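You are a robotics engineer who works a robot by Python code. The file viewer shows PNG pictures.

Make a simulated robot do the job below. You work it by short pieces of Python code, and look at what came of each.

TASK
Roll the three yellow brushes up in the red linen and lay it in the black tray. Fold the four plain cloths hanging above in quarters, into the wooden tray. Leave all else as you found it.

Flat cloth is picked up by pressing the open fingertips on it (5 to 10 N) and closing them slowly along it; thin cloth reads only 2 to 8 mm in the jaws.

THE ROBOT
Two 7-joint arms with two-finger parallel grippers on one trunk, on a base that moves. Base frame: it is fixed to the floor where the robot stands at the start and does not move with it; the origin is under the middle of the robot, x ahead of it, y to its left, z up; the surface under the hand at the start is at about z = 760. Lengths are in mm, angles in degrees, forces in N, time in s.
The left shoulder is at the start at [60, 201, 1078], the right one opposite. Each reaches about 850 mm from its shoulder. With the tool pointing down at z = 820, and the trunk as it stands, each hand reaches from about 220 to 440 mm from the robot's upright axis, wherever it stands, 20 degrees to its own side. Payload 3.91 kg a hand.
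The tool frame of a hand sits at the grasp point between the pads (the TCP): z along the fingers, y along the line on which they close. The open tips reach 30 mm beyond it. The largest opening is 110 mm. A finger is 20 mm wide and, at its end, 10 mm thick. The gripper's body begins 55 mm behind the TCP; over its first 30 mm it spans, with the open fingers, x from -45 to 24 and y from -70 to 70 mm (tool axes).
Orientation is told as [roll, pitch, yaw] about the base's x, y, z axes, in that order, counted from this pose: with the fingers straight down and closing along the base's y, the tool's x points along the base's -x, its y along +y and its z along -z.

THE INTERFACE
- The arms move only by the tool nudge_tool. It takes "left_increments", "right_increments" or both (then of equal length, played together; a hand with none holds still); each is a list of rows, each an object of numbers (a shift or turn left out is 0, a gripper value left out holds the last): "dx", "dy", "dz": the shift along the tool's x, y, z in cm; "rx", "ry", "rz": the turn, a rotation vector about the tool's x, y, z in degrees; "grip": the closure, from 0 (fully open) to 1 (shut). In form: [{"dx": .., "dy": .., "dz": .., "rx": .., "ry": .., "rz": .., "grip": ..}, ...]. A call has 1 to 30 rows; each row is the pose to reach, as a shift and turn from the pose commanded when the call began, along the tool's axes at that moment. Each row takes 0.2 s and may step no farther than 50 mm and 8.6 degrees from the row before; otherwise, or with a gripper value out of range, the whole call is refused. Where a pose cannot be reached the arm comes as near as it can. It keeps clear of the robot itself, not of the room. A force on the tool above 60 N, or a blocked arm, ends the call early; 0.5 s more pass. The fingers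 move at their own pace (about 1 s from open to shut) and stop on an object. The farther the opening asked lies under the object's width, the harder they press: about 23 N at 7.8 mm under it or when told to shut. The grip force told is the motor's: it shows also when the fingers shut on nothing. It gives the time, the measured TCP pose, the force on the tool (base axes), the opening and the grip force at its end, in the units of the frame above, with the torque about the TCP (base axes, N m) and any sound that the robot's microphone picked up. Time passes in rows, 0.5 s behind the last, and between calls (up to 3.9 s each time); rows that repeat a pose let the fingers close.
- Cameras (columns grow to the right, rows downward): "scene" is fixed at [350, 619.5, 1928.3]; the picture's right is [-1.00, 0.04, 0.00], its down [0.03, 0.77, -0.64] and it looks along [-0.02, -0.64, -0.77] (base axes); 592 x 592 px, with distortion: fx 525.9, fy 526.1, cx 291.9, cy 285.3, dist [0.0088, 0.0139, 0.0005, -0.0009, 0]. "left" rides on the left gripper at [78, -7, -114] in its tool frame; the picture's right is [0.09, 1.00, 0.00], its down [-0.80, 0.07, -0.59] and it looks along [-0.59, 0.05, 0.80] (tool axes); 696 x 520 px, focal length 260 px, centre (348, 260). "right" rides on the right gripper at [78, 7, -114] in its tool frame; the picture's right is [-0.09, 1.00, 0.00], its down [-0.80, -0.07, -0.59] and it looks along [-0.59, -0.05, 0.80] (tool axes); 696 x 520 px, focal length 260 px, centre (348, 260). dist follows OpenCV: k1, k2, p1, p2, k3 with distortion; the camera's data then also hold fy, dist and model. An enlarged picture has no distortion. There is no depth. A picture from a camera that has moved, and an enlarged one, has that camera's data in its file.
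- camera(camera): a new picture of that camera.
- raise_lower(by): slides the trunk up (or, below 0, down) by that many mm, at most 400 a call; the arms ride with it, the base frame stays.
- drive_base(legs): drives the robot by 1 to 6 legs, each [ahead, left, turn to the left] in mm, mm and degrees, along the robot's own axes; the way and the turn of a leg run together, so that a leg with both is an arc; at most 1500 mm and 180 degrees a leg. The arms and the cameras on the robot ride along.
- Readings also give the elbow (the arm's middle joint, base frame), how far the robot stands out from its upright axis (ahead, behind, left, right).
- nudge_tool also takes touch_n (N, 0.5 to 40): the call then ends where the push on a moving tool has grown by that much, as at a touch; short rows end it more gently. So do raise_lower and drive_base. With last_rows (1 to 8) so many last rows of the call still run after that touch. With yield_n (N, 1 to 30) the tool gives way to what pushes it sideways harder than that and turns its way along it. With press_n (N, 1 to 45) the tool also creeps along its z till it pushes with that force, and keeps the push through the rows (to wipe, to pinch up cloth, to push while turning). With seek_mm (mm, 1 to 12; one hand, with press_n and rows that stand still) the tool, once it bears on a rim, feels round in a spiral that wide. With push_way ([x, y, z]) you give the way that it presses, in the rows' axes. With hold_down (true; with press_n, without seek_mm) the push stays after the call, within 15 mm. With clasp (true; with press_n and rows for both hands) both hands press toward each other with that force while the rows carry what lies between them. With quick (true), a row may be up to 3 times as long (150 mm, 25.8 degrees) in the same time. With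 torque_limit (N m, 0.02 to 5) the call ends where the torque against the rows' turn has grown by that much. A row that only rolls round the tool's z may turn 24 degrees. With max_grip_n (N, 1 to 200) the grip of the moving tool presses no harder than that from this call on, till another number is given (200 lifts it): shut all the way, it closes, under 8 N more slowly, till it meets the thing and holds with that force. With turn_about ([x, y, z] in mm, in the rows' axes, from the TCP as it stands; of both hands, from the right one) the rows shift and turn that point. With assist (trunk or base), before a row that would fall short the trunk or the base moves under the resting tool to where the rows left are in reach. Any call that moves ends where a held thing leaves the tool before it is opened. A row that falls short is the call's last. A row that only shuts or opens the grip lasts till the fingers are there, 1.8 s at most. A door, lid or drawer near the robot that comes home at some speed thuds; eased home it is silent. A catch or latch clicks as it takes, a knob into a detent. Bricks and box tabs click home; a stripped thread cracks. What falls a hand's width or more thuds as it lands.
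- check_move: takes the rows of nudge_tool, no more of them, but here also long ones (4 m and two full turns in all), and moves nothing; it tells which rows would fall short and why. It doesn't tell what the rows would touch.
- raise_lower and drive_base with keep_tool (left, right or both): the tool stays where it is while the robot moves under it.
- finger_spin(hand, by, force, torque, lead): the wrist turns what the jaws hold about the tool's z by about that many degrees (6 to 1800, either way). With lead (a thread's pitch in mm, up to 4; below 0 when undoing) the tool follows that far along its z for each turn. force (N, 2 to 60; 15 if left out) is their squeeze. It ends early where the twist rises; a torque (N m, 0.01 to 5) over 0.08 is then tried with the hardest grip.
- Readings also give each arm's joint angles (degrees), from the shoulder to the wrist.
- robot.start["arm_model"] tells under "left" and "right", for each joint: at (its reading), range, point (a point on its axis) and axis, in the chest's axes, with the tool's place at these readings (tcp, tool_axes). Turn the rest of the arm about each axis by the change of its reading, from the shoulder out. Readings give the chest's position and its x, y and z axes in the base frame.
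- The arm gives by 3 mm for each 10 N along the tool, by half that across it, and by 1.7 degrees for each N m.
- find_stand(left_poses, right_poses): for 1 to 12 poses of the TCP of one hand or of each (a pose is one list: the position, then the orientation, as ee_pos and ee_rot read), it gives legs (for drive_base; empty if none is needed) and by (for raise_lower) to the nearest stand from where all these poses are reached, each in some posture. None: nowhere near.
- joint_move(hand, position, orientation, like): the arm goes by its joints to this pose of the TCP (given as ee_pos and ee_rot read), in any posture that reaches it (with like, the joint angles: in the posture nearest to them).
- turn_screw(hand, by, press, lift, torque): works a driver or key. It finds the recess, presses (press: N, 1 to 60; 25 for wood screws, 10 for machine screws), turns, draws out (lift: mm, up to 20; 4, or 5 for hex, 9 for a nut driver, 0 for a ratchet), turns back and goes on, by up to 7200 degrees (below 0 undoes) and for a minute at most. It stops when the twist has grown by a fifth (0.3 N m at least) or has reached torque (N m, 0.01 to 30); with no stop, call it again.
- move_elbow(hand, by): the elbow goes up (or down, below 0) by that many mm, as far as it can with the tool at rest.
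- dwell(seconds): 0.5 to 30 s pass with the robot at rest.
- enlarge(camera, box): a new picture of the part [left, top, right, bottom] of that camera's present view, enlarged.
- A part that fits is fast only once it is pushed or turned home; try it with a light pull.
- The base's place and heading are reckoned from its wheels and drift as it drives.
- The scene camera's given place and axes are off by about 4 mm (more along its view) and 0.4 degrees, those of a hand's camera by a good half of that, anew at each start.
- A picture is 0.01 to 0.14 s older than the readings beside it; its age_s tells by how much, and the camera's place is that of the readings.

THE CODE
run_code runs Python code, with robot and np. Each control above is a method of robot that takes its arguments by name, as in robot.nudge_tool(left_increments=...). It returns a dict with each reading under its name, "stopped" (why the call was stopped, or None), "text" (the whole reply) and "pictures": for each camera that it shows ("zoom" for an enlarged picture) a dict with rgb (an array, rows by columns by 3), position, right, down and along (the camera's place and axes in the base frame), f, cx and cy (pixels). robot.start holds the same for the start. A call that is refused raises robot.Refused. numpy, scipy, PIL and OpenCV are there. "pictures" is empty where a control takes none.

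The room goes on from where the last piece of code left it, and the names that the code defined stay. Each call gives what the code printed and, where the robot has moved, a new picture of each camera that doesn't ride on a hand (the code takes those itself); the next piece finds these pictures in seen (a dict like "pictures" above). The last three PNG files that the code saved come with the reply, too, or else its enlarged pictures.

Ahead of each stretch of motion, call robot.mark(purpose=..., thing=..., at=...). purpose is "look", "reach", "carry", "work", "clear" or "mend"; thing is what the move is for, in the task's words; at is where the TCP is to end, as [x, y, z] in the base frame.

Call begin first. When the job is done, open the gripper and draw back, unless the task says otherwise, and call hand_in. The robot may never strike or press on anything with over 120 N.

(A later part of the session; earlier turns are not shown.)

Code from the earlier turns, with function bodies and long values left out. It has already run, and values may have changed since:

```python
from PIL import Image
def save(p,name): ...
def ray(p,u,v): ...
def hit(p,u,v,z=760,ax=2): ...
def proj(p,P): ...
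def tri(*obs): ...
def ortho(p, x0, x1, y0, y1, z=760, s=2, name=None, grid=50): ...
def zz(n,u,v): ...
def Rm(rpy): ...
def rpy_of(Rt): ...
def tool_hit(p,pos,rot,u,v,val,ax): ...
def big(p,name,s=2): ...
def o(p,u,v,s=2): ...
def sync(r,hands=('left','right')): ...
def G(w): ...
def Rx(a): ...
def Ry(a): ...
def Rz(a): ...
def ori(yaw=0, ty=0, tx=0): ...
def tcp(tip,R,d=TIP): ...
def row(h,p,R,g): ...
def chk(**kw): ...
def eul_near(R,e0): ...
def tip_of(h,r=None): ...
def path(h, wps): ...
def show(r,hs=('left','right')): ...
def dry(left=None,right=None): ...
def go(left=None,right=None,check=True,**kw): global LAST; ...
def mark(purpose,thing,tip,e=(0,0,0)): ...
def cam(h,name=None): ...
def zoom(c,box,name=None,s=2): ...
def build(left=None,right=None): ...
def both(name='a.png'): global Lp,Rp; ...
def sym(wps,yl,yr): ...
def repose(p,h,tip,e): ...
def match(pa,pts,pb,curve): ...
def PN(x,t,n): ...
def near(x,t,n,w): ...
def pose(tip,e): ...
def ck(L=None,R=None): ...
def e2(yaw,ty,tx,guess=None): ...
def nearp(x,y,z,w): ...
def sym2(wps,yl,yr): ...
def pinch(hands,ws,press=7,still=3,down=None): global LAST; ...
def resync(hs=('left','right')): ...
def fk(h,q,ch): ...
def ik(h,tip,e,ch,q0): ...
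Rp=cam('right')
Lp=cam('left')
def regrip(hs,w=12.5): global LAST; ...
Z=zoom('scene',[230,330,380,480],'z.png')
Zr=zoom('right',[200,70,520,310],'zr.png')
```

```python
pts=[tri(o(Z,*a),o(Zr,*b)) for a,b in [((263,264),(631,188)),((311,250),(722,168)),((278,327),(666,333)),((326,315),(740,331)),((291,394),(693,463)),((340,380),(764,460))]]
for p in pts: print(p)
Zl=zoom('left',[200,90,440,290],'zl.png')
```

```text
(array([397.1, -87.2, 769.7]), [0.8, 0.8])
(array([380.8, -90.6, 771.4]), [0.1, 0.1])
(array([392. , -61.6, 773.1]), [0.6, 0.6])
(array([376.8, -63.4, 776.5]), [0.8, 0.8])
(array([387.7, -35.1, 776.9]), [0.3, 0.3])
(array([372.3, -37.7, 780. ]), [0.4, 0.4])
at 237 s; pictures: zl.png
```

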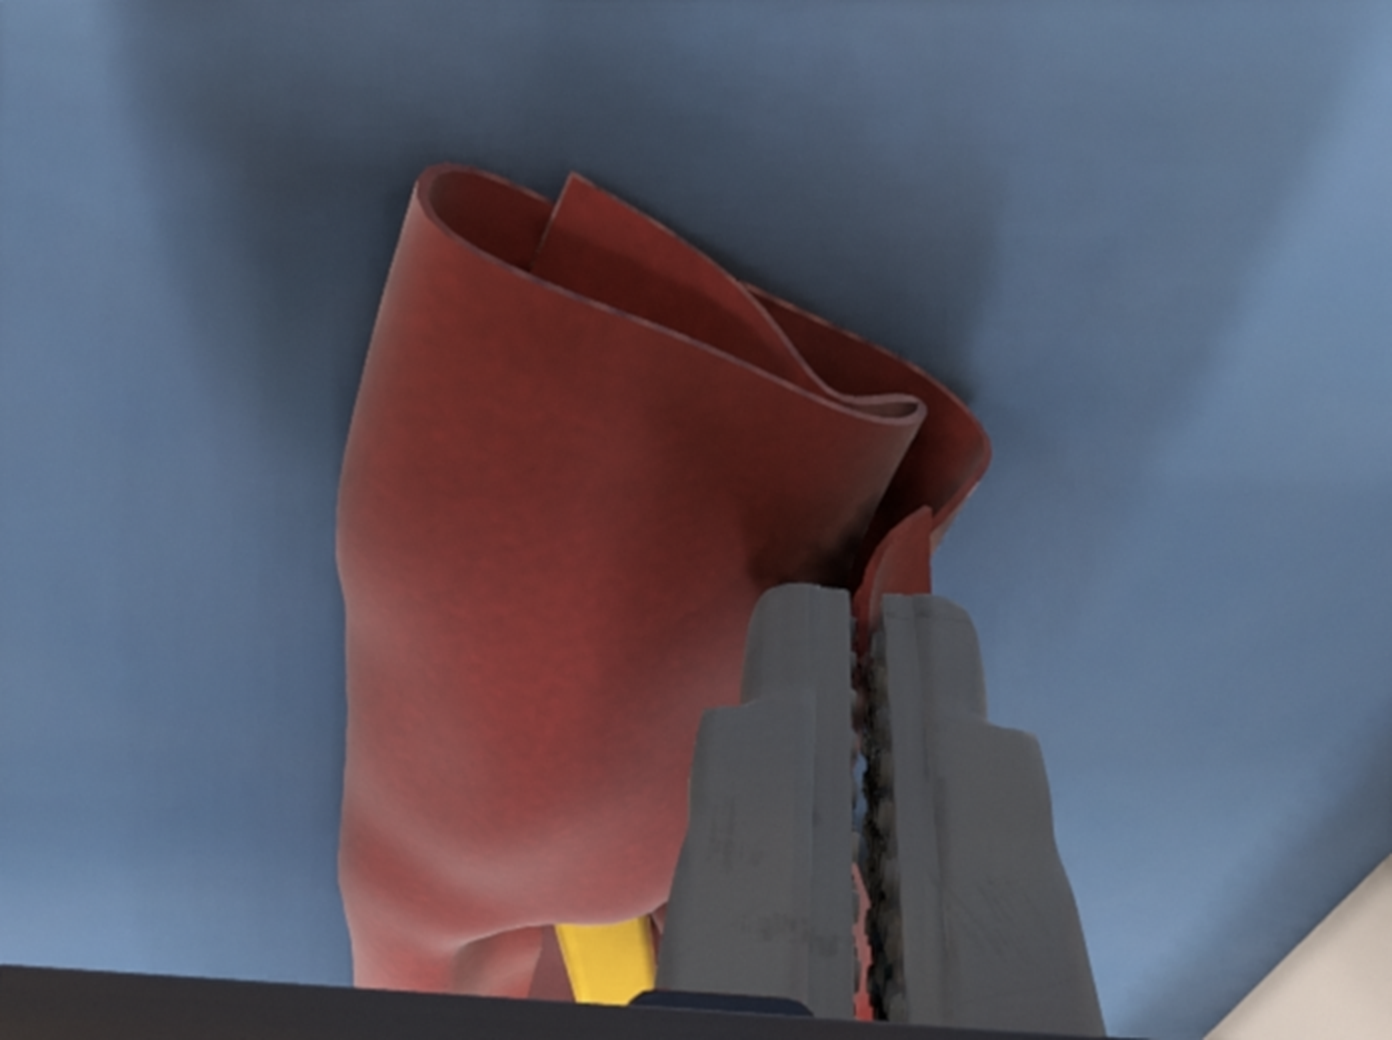

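```python
mark('mend','yellow brush',[382,-50,768],(100,0,8))
r=go(right=[(4,[382,-51,800],(100,0,8),28),(3,[382,-50,768],None,None),(1,None,None,0)])
if 12<r['right_width']<19:
    mark('mend','yellow brush',[396,-140,810],(100,0,6))
    r=go(right=[(5,[386,-72,800],(100,0,4),None),(12,[398,-150,815],(100,0,2),None)],touch_n=10); show(r,('left',))
both('a.png')
Z=zoom('scene',[230,300,380,450],'z.png')
```

```text
right: tip [381.7 -49.5 768.2] eul [100.   -0.1   8.2] F [-0.2  0.2 -0.3] w 18.4 gf 23.0 elb [ 272. -176. 1280.] q [-19  58  -8 103 -12  22 -75]
t 239.8 stopped: None chest z 1078.2
  >> ["right joints allow a turn about the tool's z of: [310.0, -140.0]", 'stops so far: 1']
right: tip [ 397.3 -149.5  814.9] eul [99.9  0.1  2.4] F [-0.1  0.3 -0.4] w 18.4 gf 23.2 elb [ 242. -225. 1315.] q [-14  47 -13 105 -16  31 -80]
t 245.0 stopped: None chest z 1078.2
  >> ["right joints allow a turn about the tool's z of: [320.0, -120.0]", 'stops so far: 1']
left: tip [391.1 100.9 800.3] eul [-85.9 -13.8 -20.1] F [0. 0. 0.] w 2.0 gf 23.3 elb [ 246.  284. 1297.] q [  1  46   1 118  -9   2 -78]
t 245.0 stopped: None chest z 1078.2
  >> ["right joints allow a turn about the tool's z of: [320.0, -120.0]", 'stops so far: 1']
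at 245 s; pictures: scene, a.png, z.png
```

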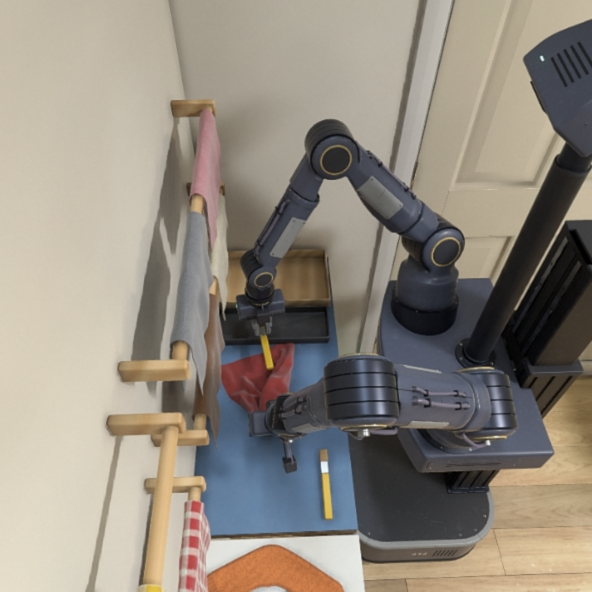

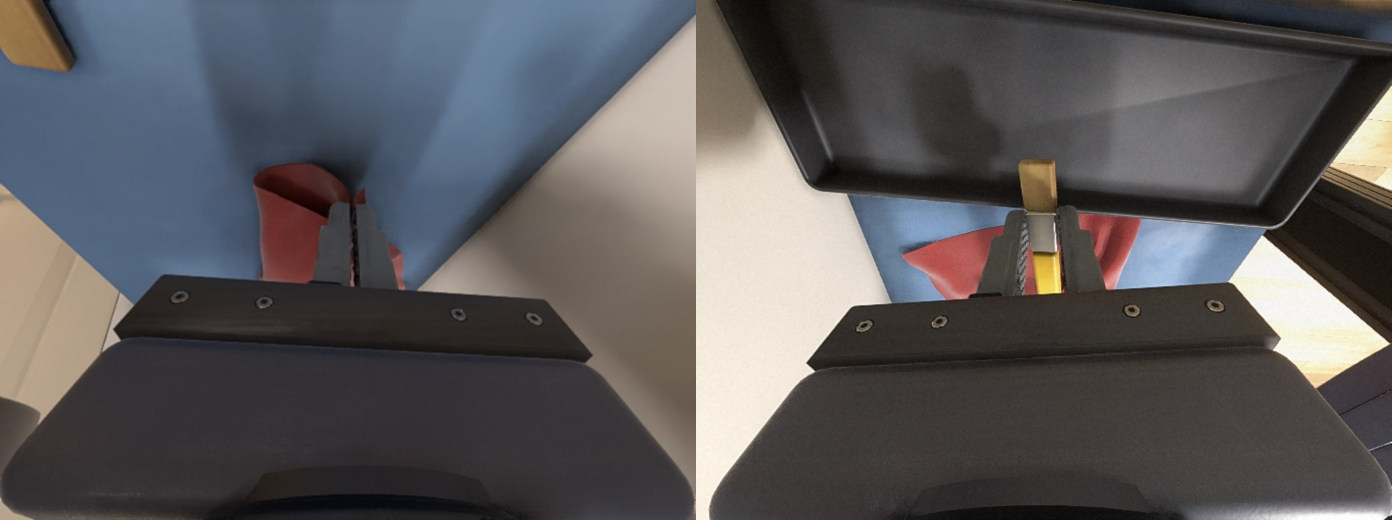

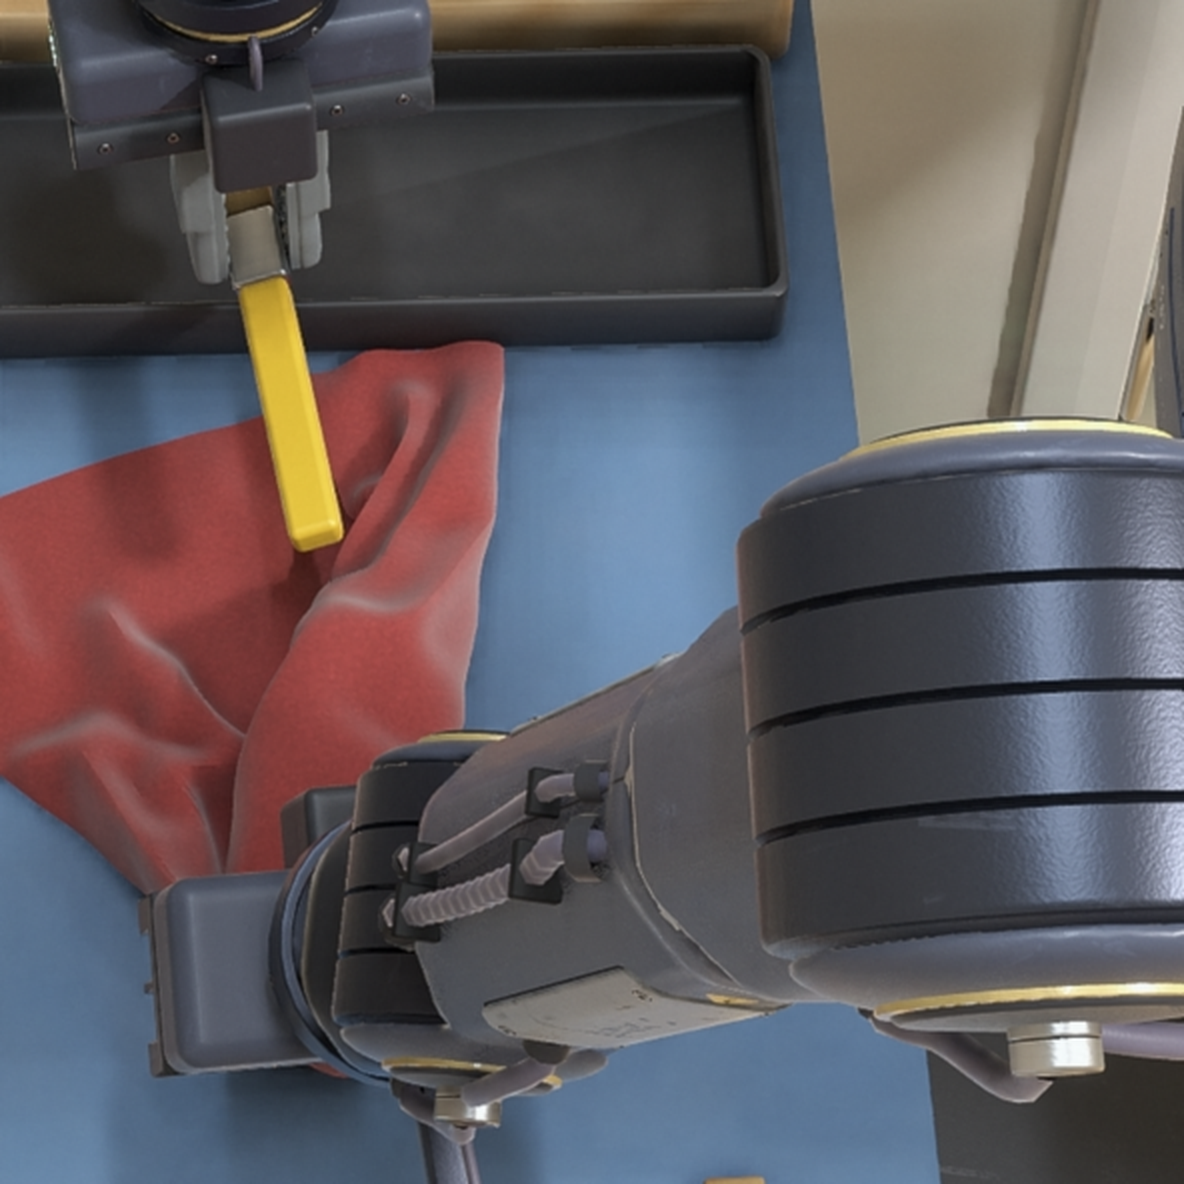

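```python
mark('mend','red linen',[490,125,785],(-84,-26,-18))
r=go(left=[(4,[430,112,830],(-84,-20,-20),None),(5,[490,125,790],(-84,-26,-20),None)])
both('a.png')
Z=zoom('scene',[190,320,360,490],'z.png')
Zl=zoom('left',[60,60,440,345],'zl.png')
```

```text
left: tip [488.9 124.6 790.1] eul [-83.9 -25.8 -20.1] F [ 0.  -0.1  0.2] w 2.0 gf 22.9 elb [ 269.  294. 1263.] q [  5  52   2 106 -11  -4 -78]
t 247.2 stopped: None chest z 1078.2
  >> ["left joints allow a turn about the tool's z of: [210.0, -360.0]", 'stops so far: 1']
at 247 s; pictures: scene, a.png, z.png, zl.png
```

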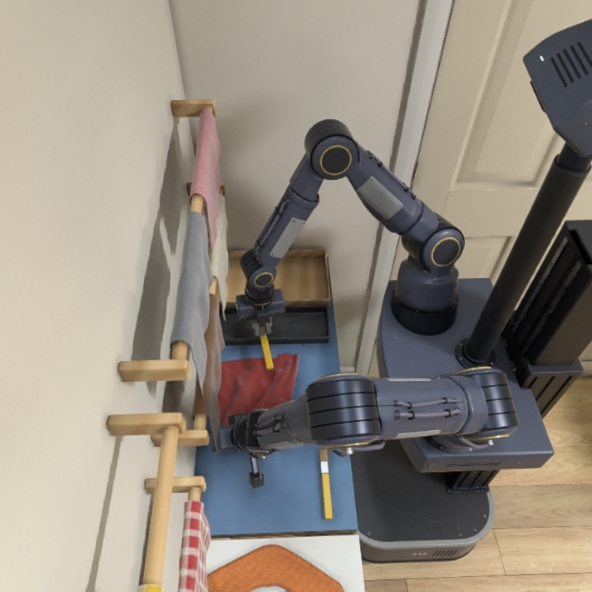

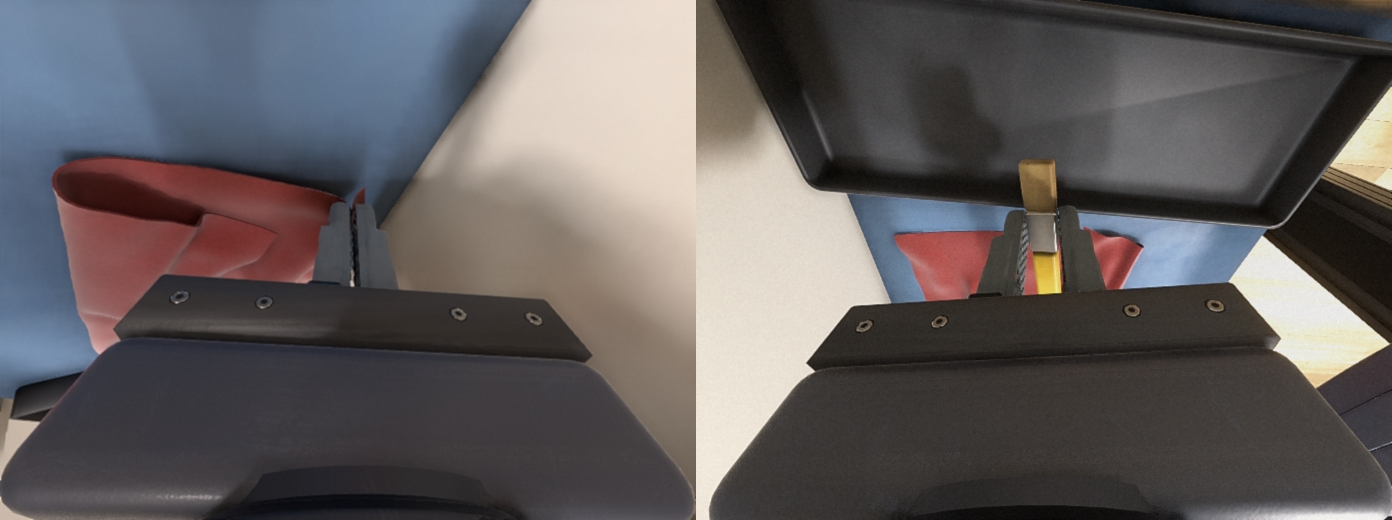

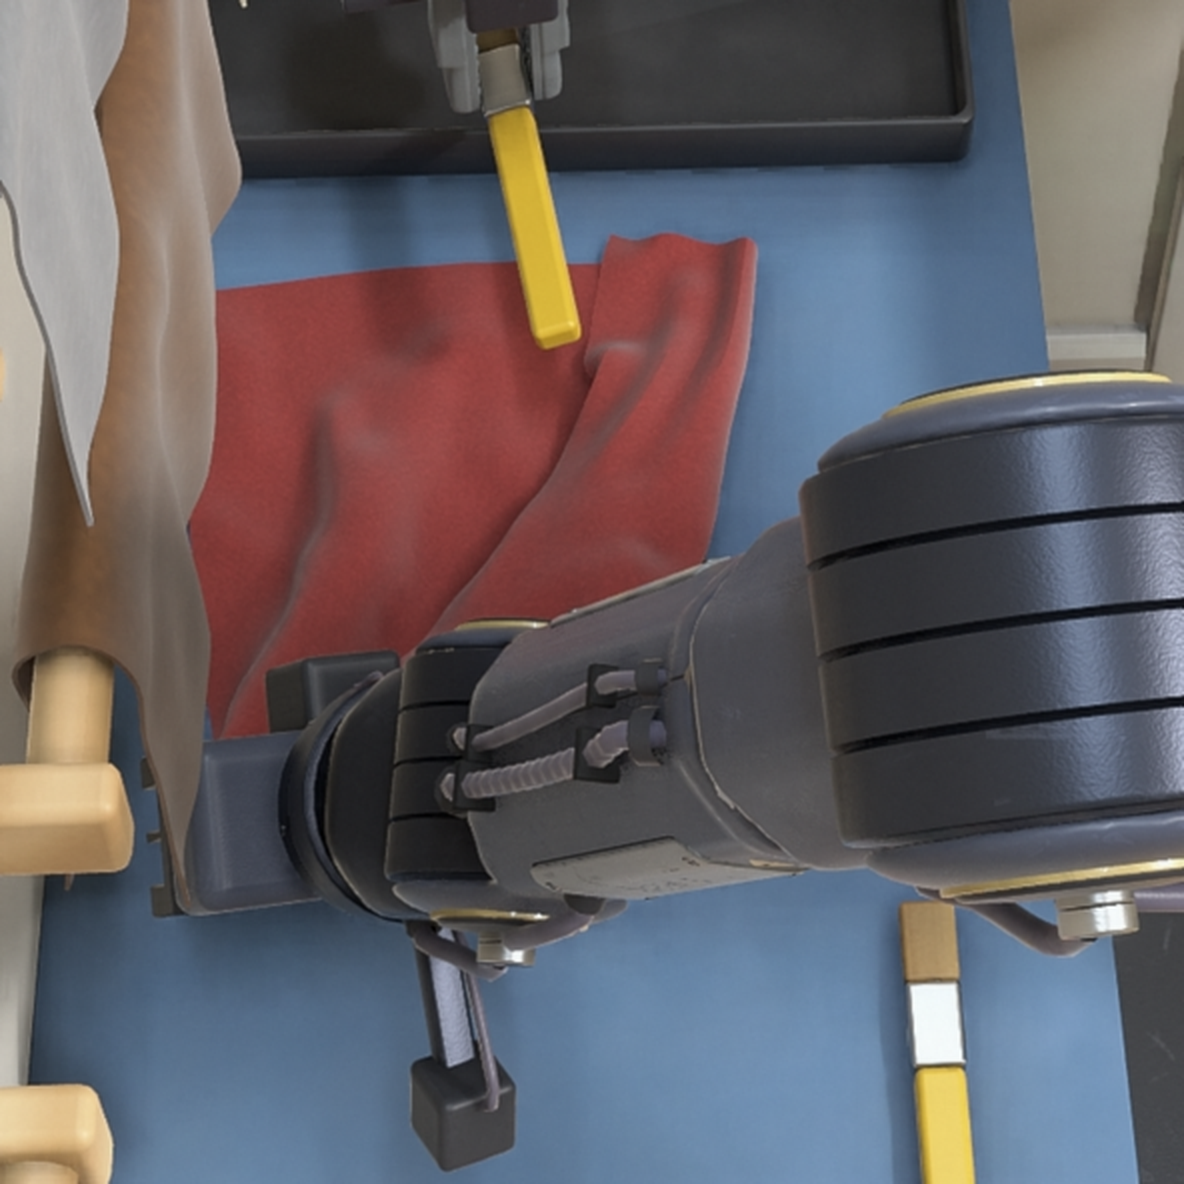

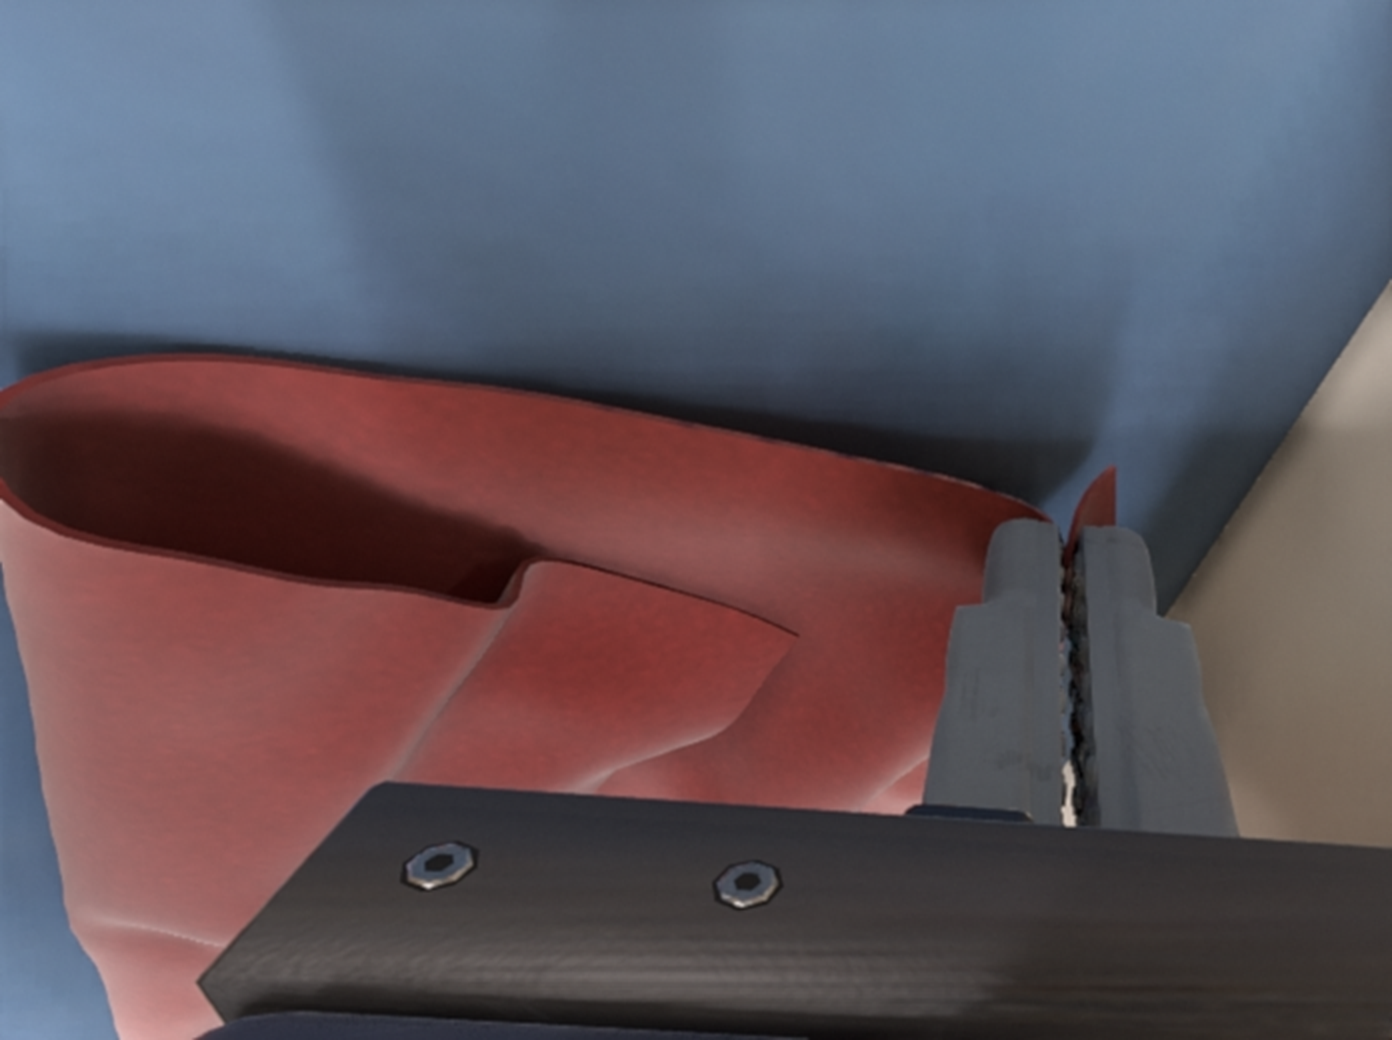

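```python
mark('mend','yellow brush',[400,-228,790],(90,0,1))
r=go(left=[(3,[502,128,773],(-84,-26,-18),None),(1,None,None,20),(2,[508,132,790],None,24),(7,[385,175,870],(-86,-6,-18),28)],
     right=[(6,[400,-228,805],(90,0,1),None),(3,[400,-228,791],None,None),(4,None,None,None)])
both('a.png')
Z=zoom('scene',[190,280,360,450],'z.png')
```

```text
left: tip [384.7 175.2 869.9] eul [-86.2  -6.  -18.2] F [0.1 0.1 0.2] w 28.2 gf 0.1 elb [ 181.  329. 1335.] q [ 10  32   5 113  -8  29 -86]
right: tip [ 400.2 -227.5  797.3] eul [90.2 -0.1  1. ] F [-2.4 -0.8 18.1] w 17.0 gf 22.6 elb [ 247. -256. 1305.] q [ -6  47 -17 104 -14  29 -83]
t 250.8 stopped: None chest z 1078.6
  >> ["left joints allow a turn about the tool's z of: [130.0, -320.0]", "right joints allow a turn about the tool's z of: [320.0, -120.0]", 'stops so far: 1']
at 251 s; pictures: scene, a.png, z.png
```

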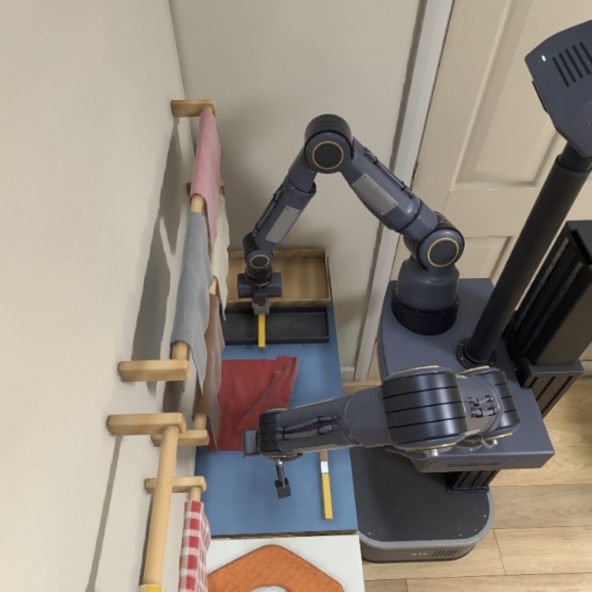

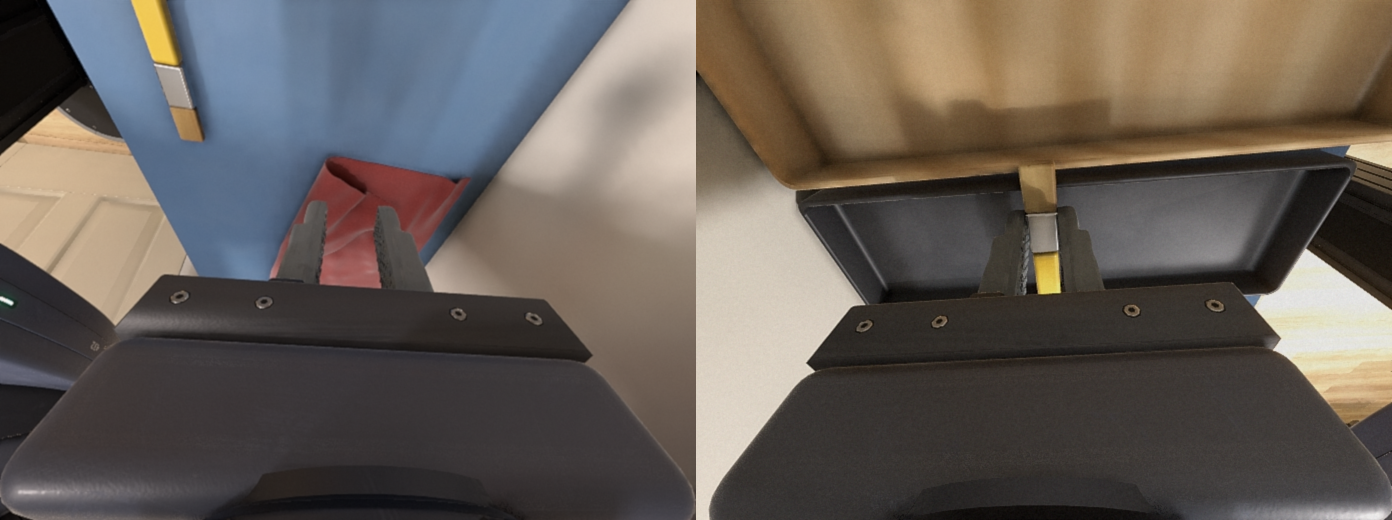

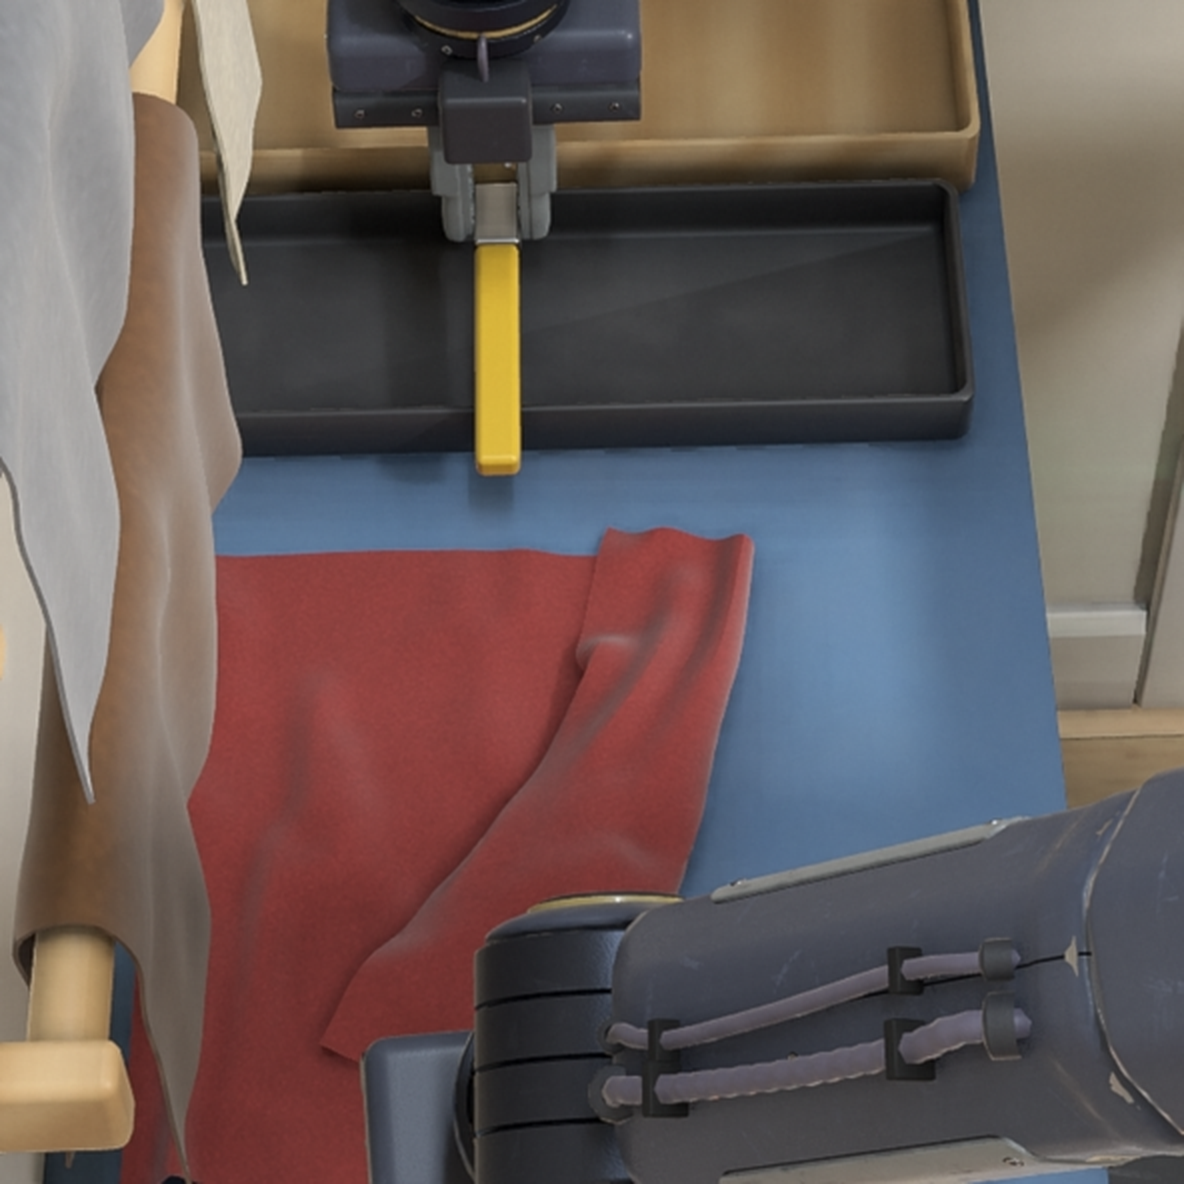

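```python
mark('mend','red linen',[345,-85,860],(90,0,10))
r=go(right=[(1,[400,-228,796],None,None),(1,None,None,30),(2,[400,-226,830],None,None),(6,[345,-85,865],(90,0,10),30)])
both('a.png')
Z=zoom('scene',[190,280,360,450],'z.png')
a=ortho(Lp,240,540,-140,190,z=765,s=2,grid=25); b=ortho(Rp,240,540,-140,190,z=765,s=2,grid=25)
Image.fromarray(np.hstack([a,b])).save('o.png')
```

```text
right: tip [344.2 -84.7 864.6] eul [90.1 -0.2  9.9] F [-0.4  0.  -0.1] w 29.9 gf 0.1 elb [ 196. -226. 1354.] q [-21  38  -9 115  -9  30 -69]
t 253.6 stopped: None chest z 1078.6
  >> ["right joints allow a turn about the tool's z of: [310.0, -150.0]", 'stops so far: 1']
at 254 s; pictures: scene, a.png, z.png, o.png
```

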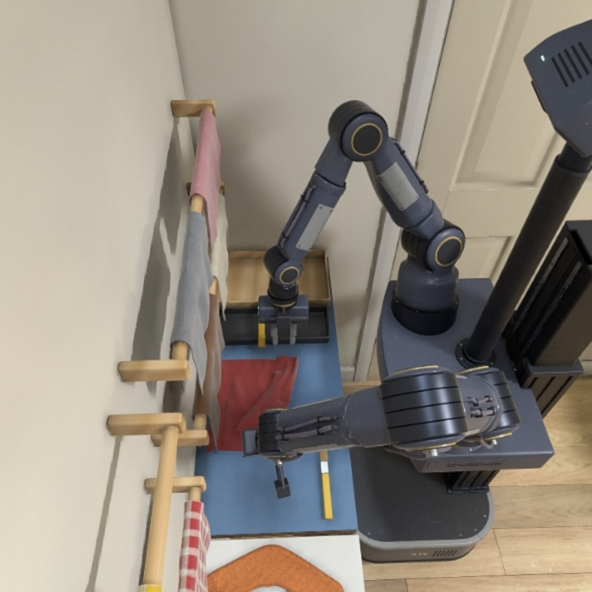

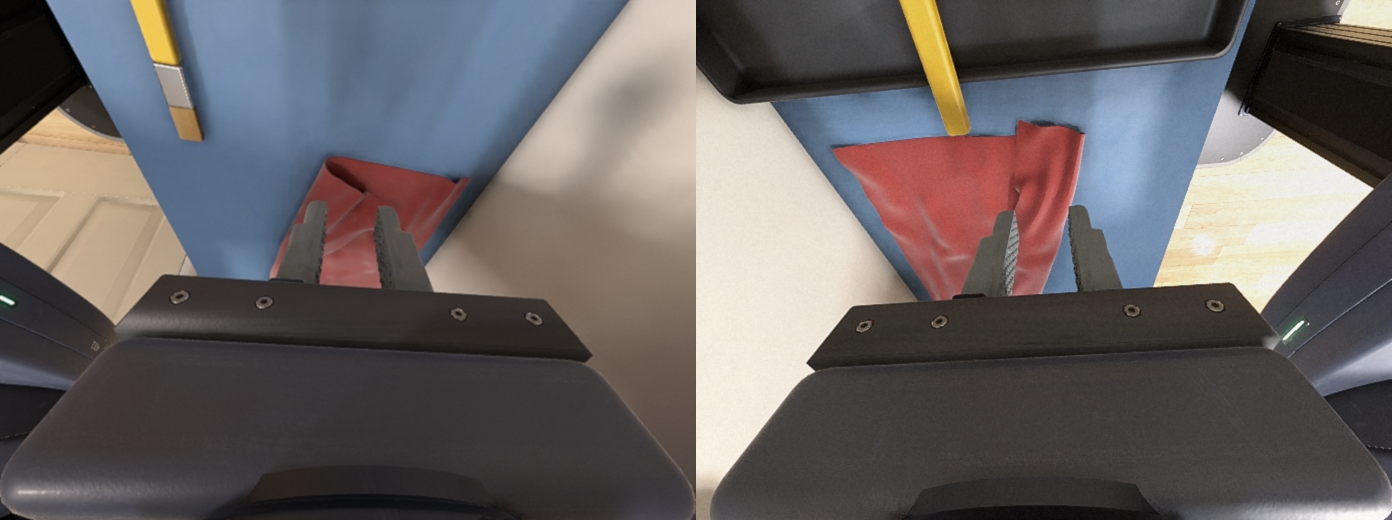

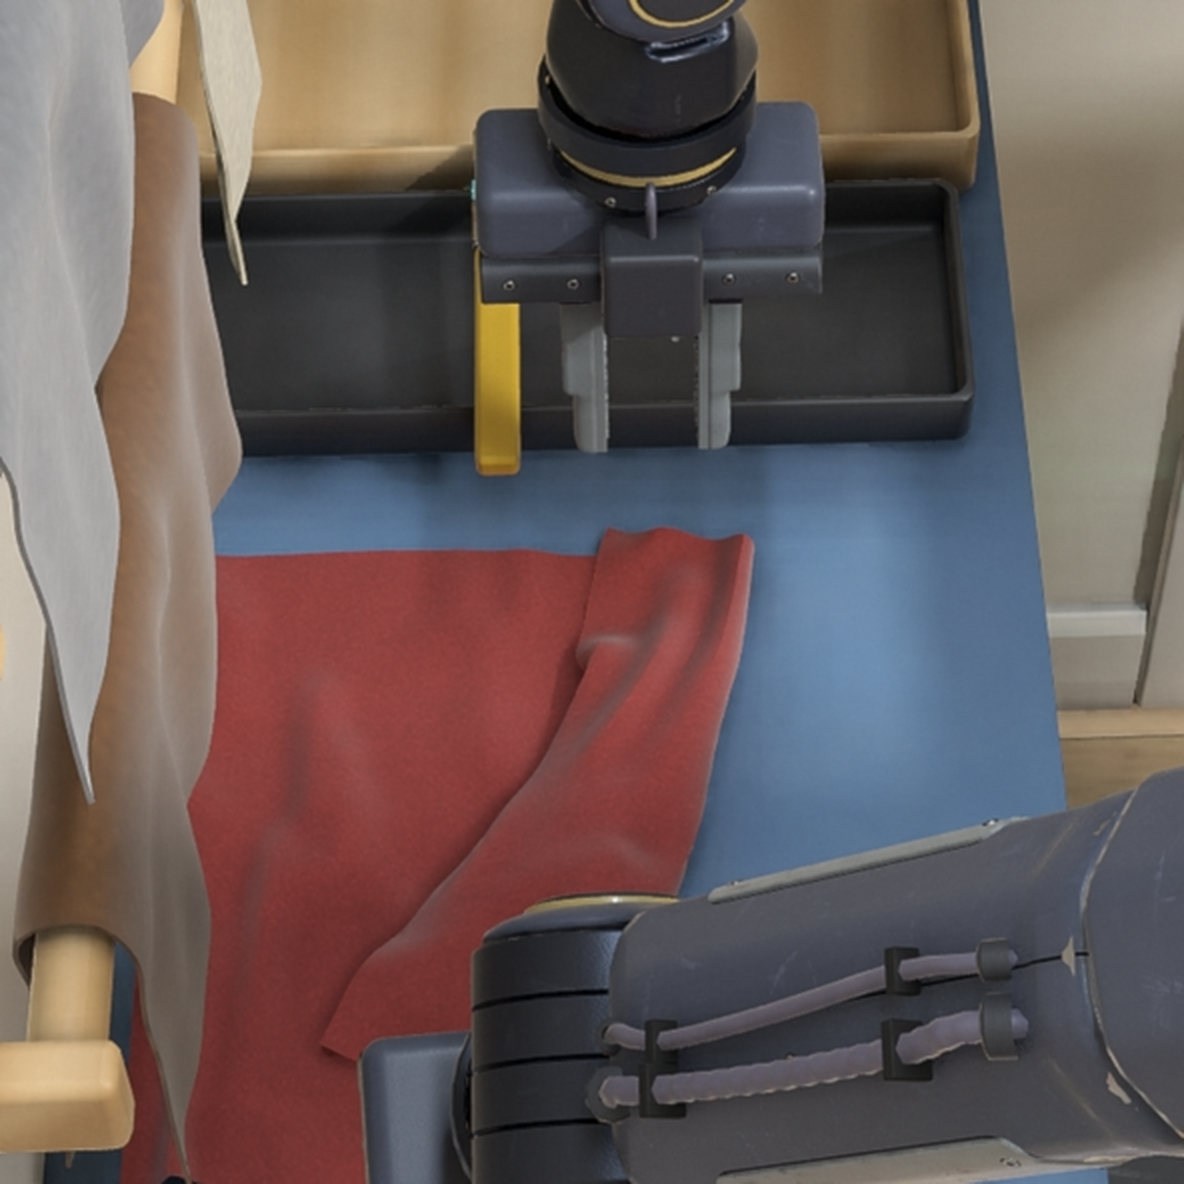

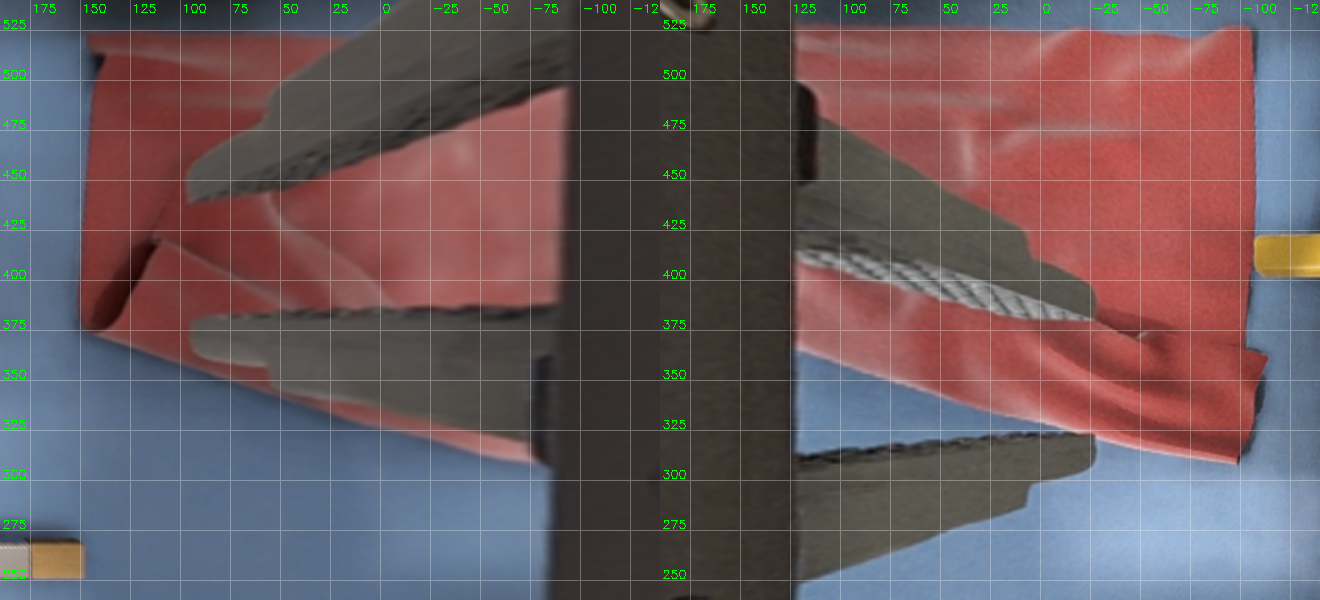

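```python
Zl=zoom('left',[270,140,430,260],'zl.png')
Zr=zoom('right',[270,105,430,225],'zr.png')
Z=zoom('scene',[255,345,315,405],'z.png')
```

```text
at 254 s; pictures: zl.png, zr.png, z.png
```

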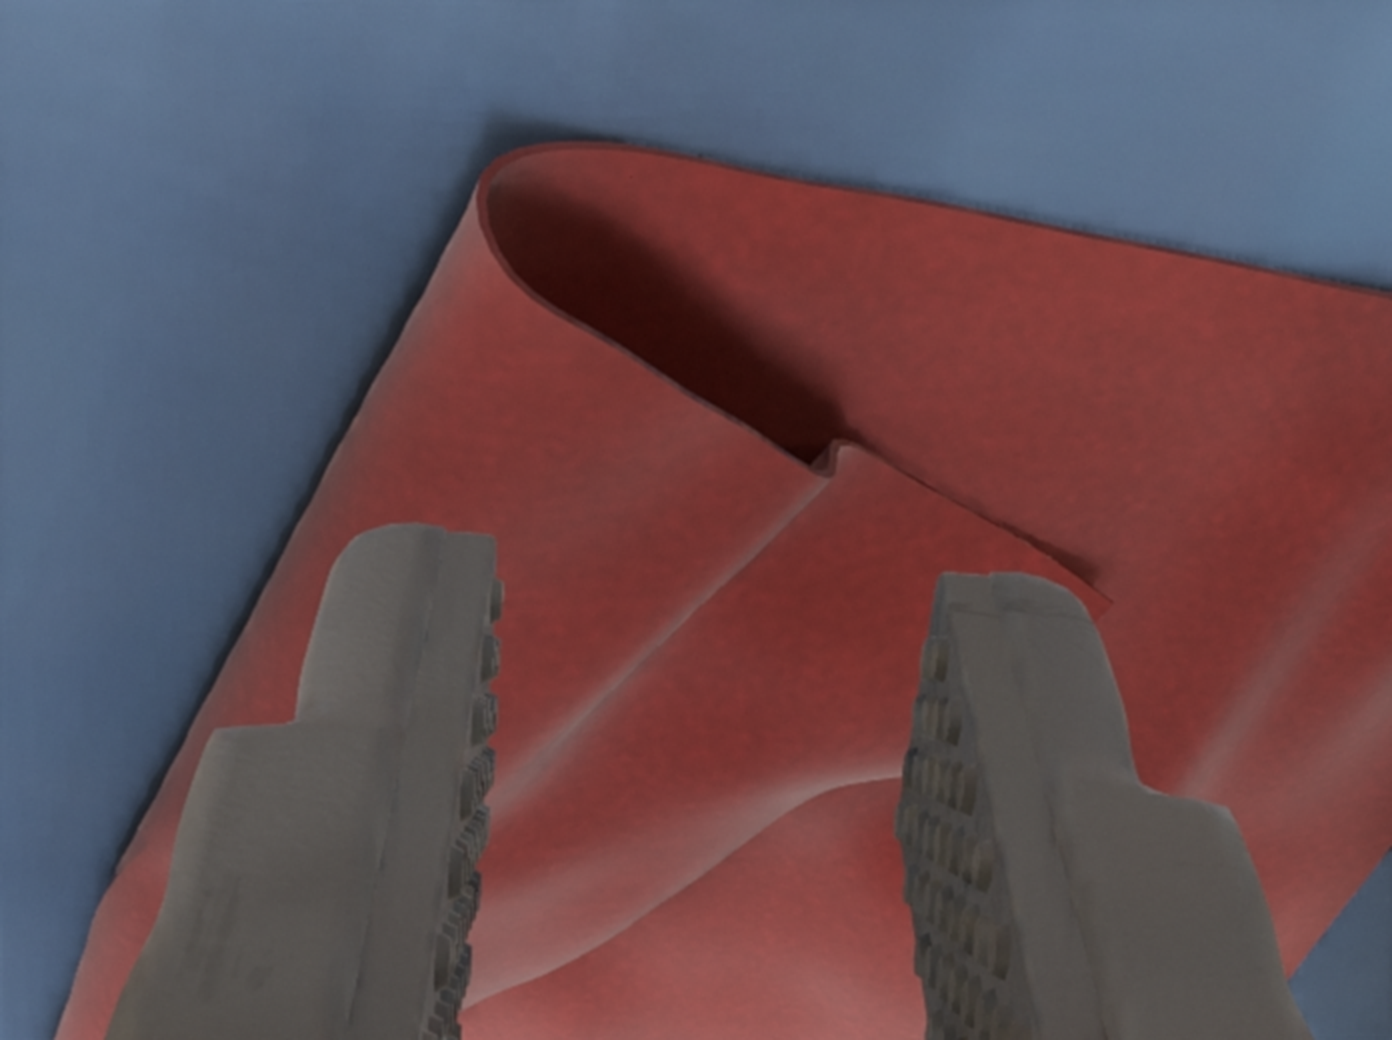

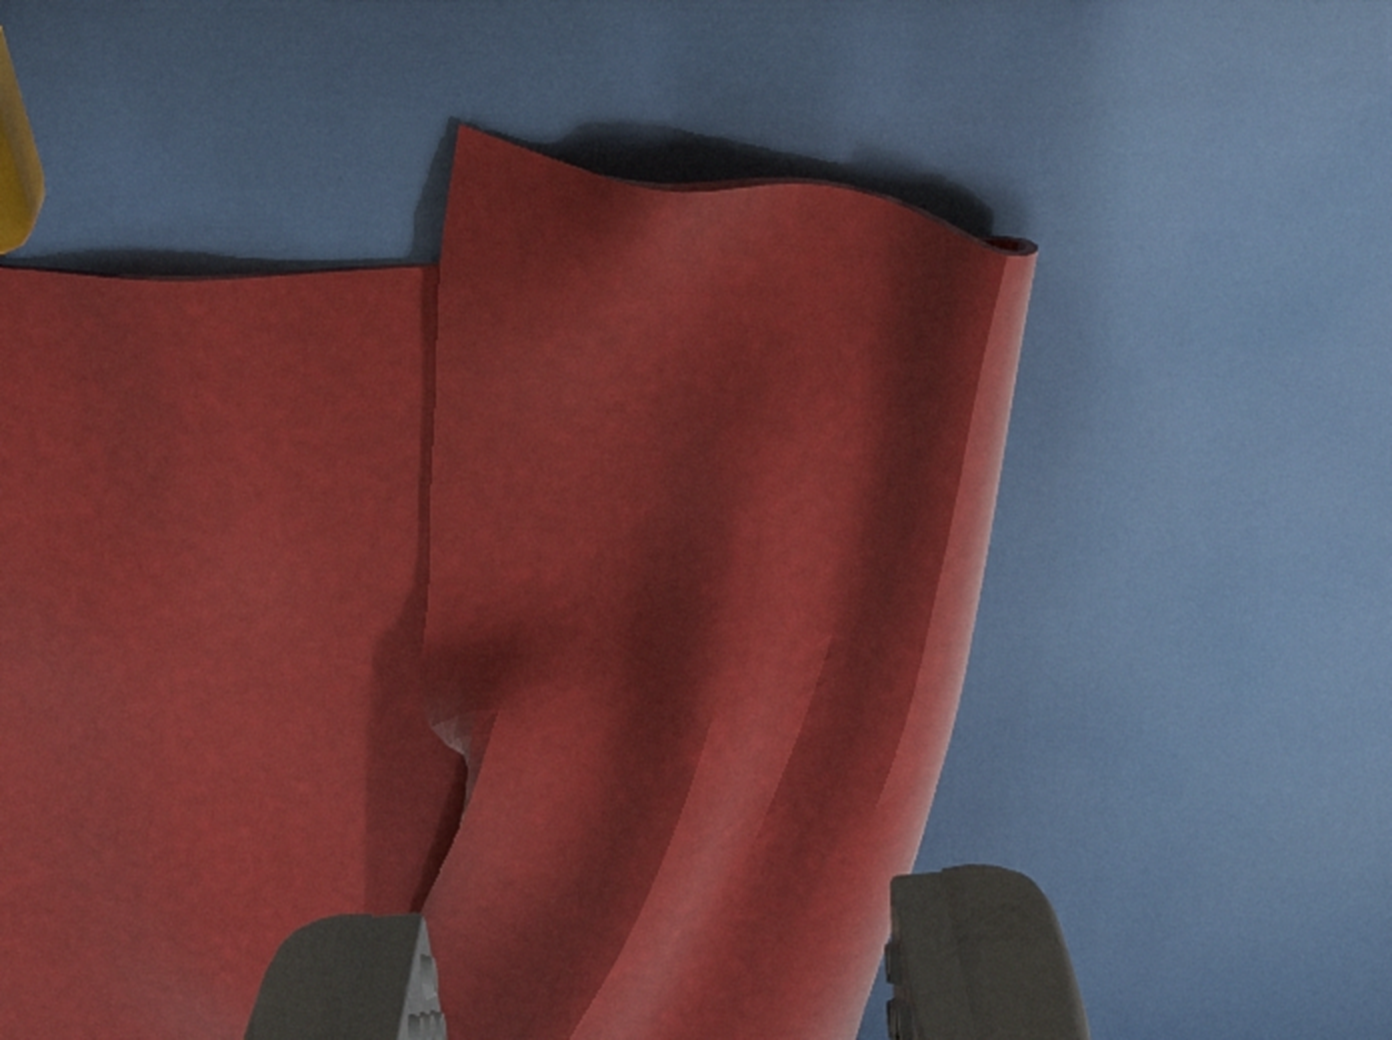

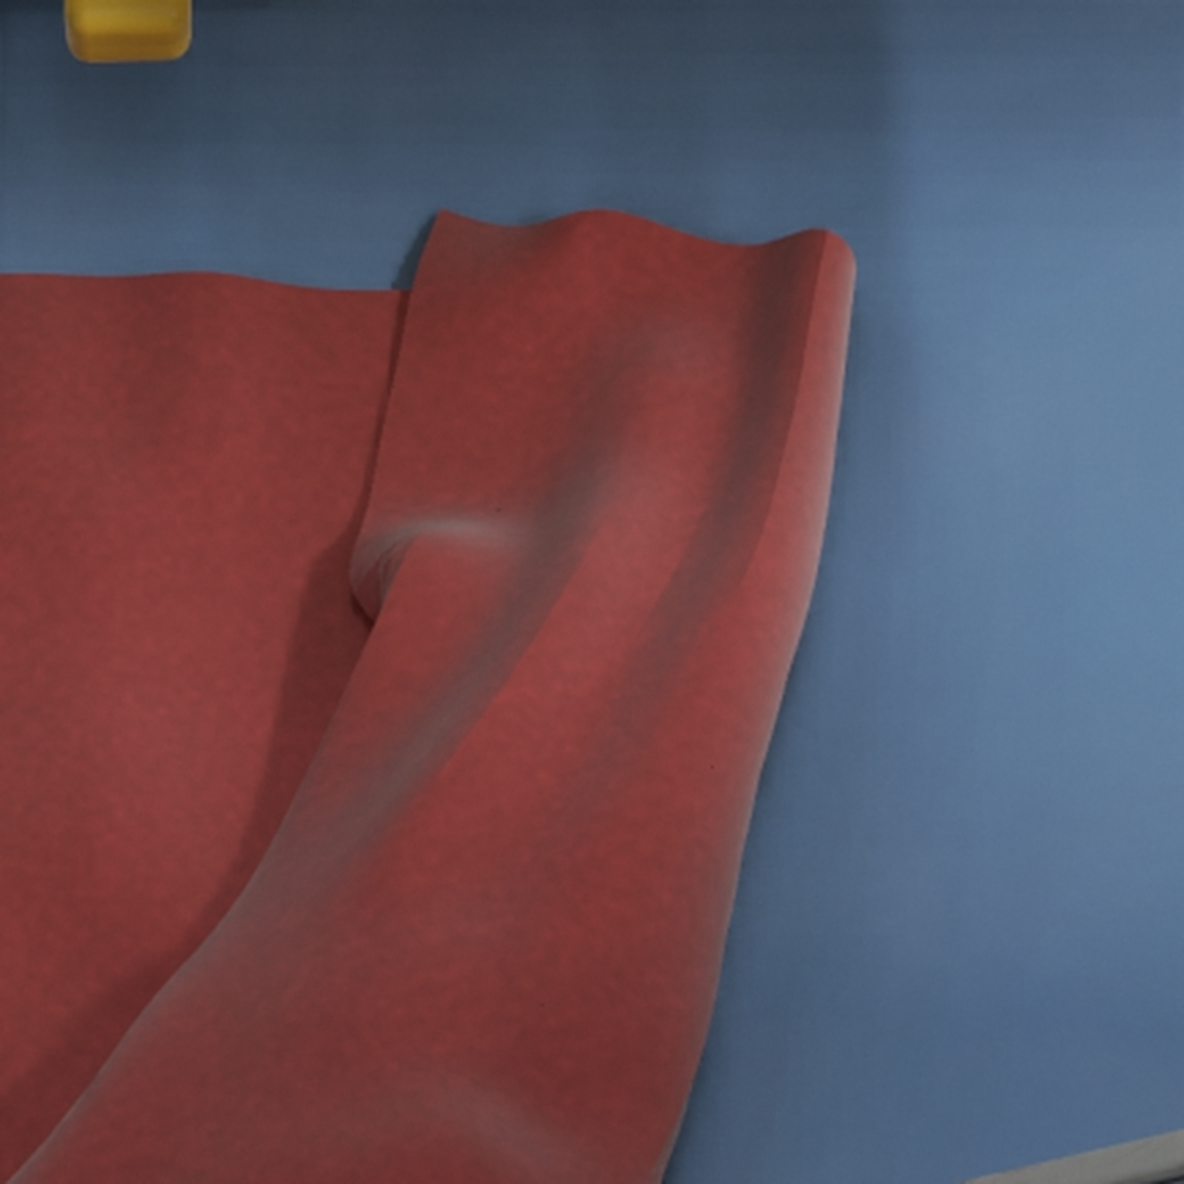

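```python
print([hit(*o(Zl,u,v),z=773) for u,v in [(900,775),(820,790),(700,865),(560,965)]])
mark('mend','red linen',[427,52,805],(-122,-8,-3))
r=go(left=[(8,[426,54,808],(-122,-8,-3),26)],right=[(8,[335,-110,865],(90,0,10),30)])
Zl2=zoom('left',[250,140,450,290],'zl.png')
Rp=cam('right'); Zr2=zoom('right',[230,140,450,305],'zr.png')
```

```text
[array([441.2,  64.6, 773. ]), array([430.7,  60.1, 773. ]), array([417. ,  41.7, 773. ]), array([400. ,  15.2, 773. ])]
left: tip [426.2  53.7 808.6] eul [-122.    -7.9   -3.2] F [0.3 0.1 0.4] w 25.2 gf 0.1 elb [ 255.  174. 1301.] q [-22  54  -7 101 -30  26 -78]
right: tip [ 334.6 -110.1  864.4] eul [90.1 -0.2 10. ] F [-0.4  0.1  0. ] w 29.9 gf 0.1 elb [ 188. -243. 1358.] q [-17  35 -10 118 -10  29 -72]
t 256.3 stopped: None chest z 1078.6
  >> ["left joints allow a turn about the tool's z of: [120.0, -330.0]", "right joints allow a turn about the tool's z of: [310.0, -150.0]", 'stops so far: 1']
at 256 s; pictures: scene, zl.png, zr.png
```

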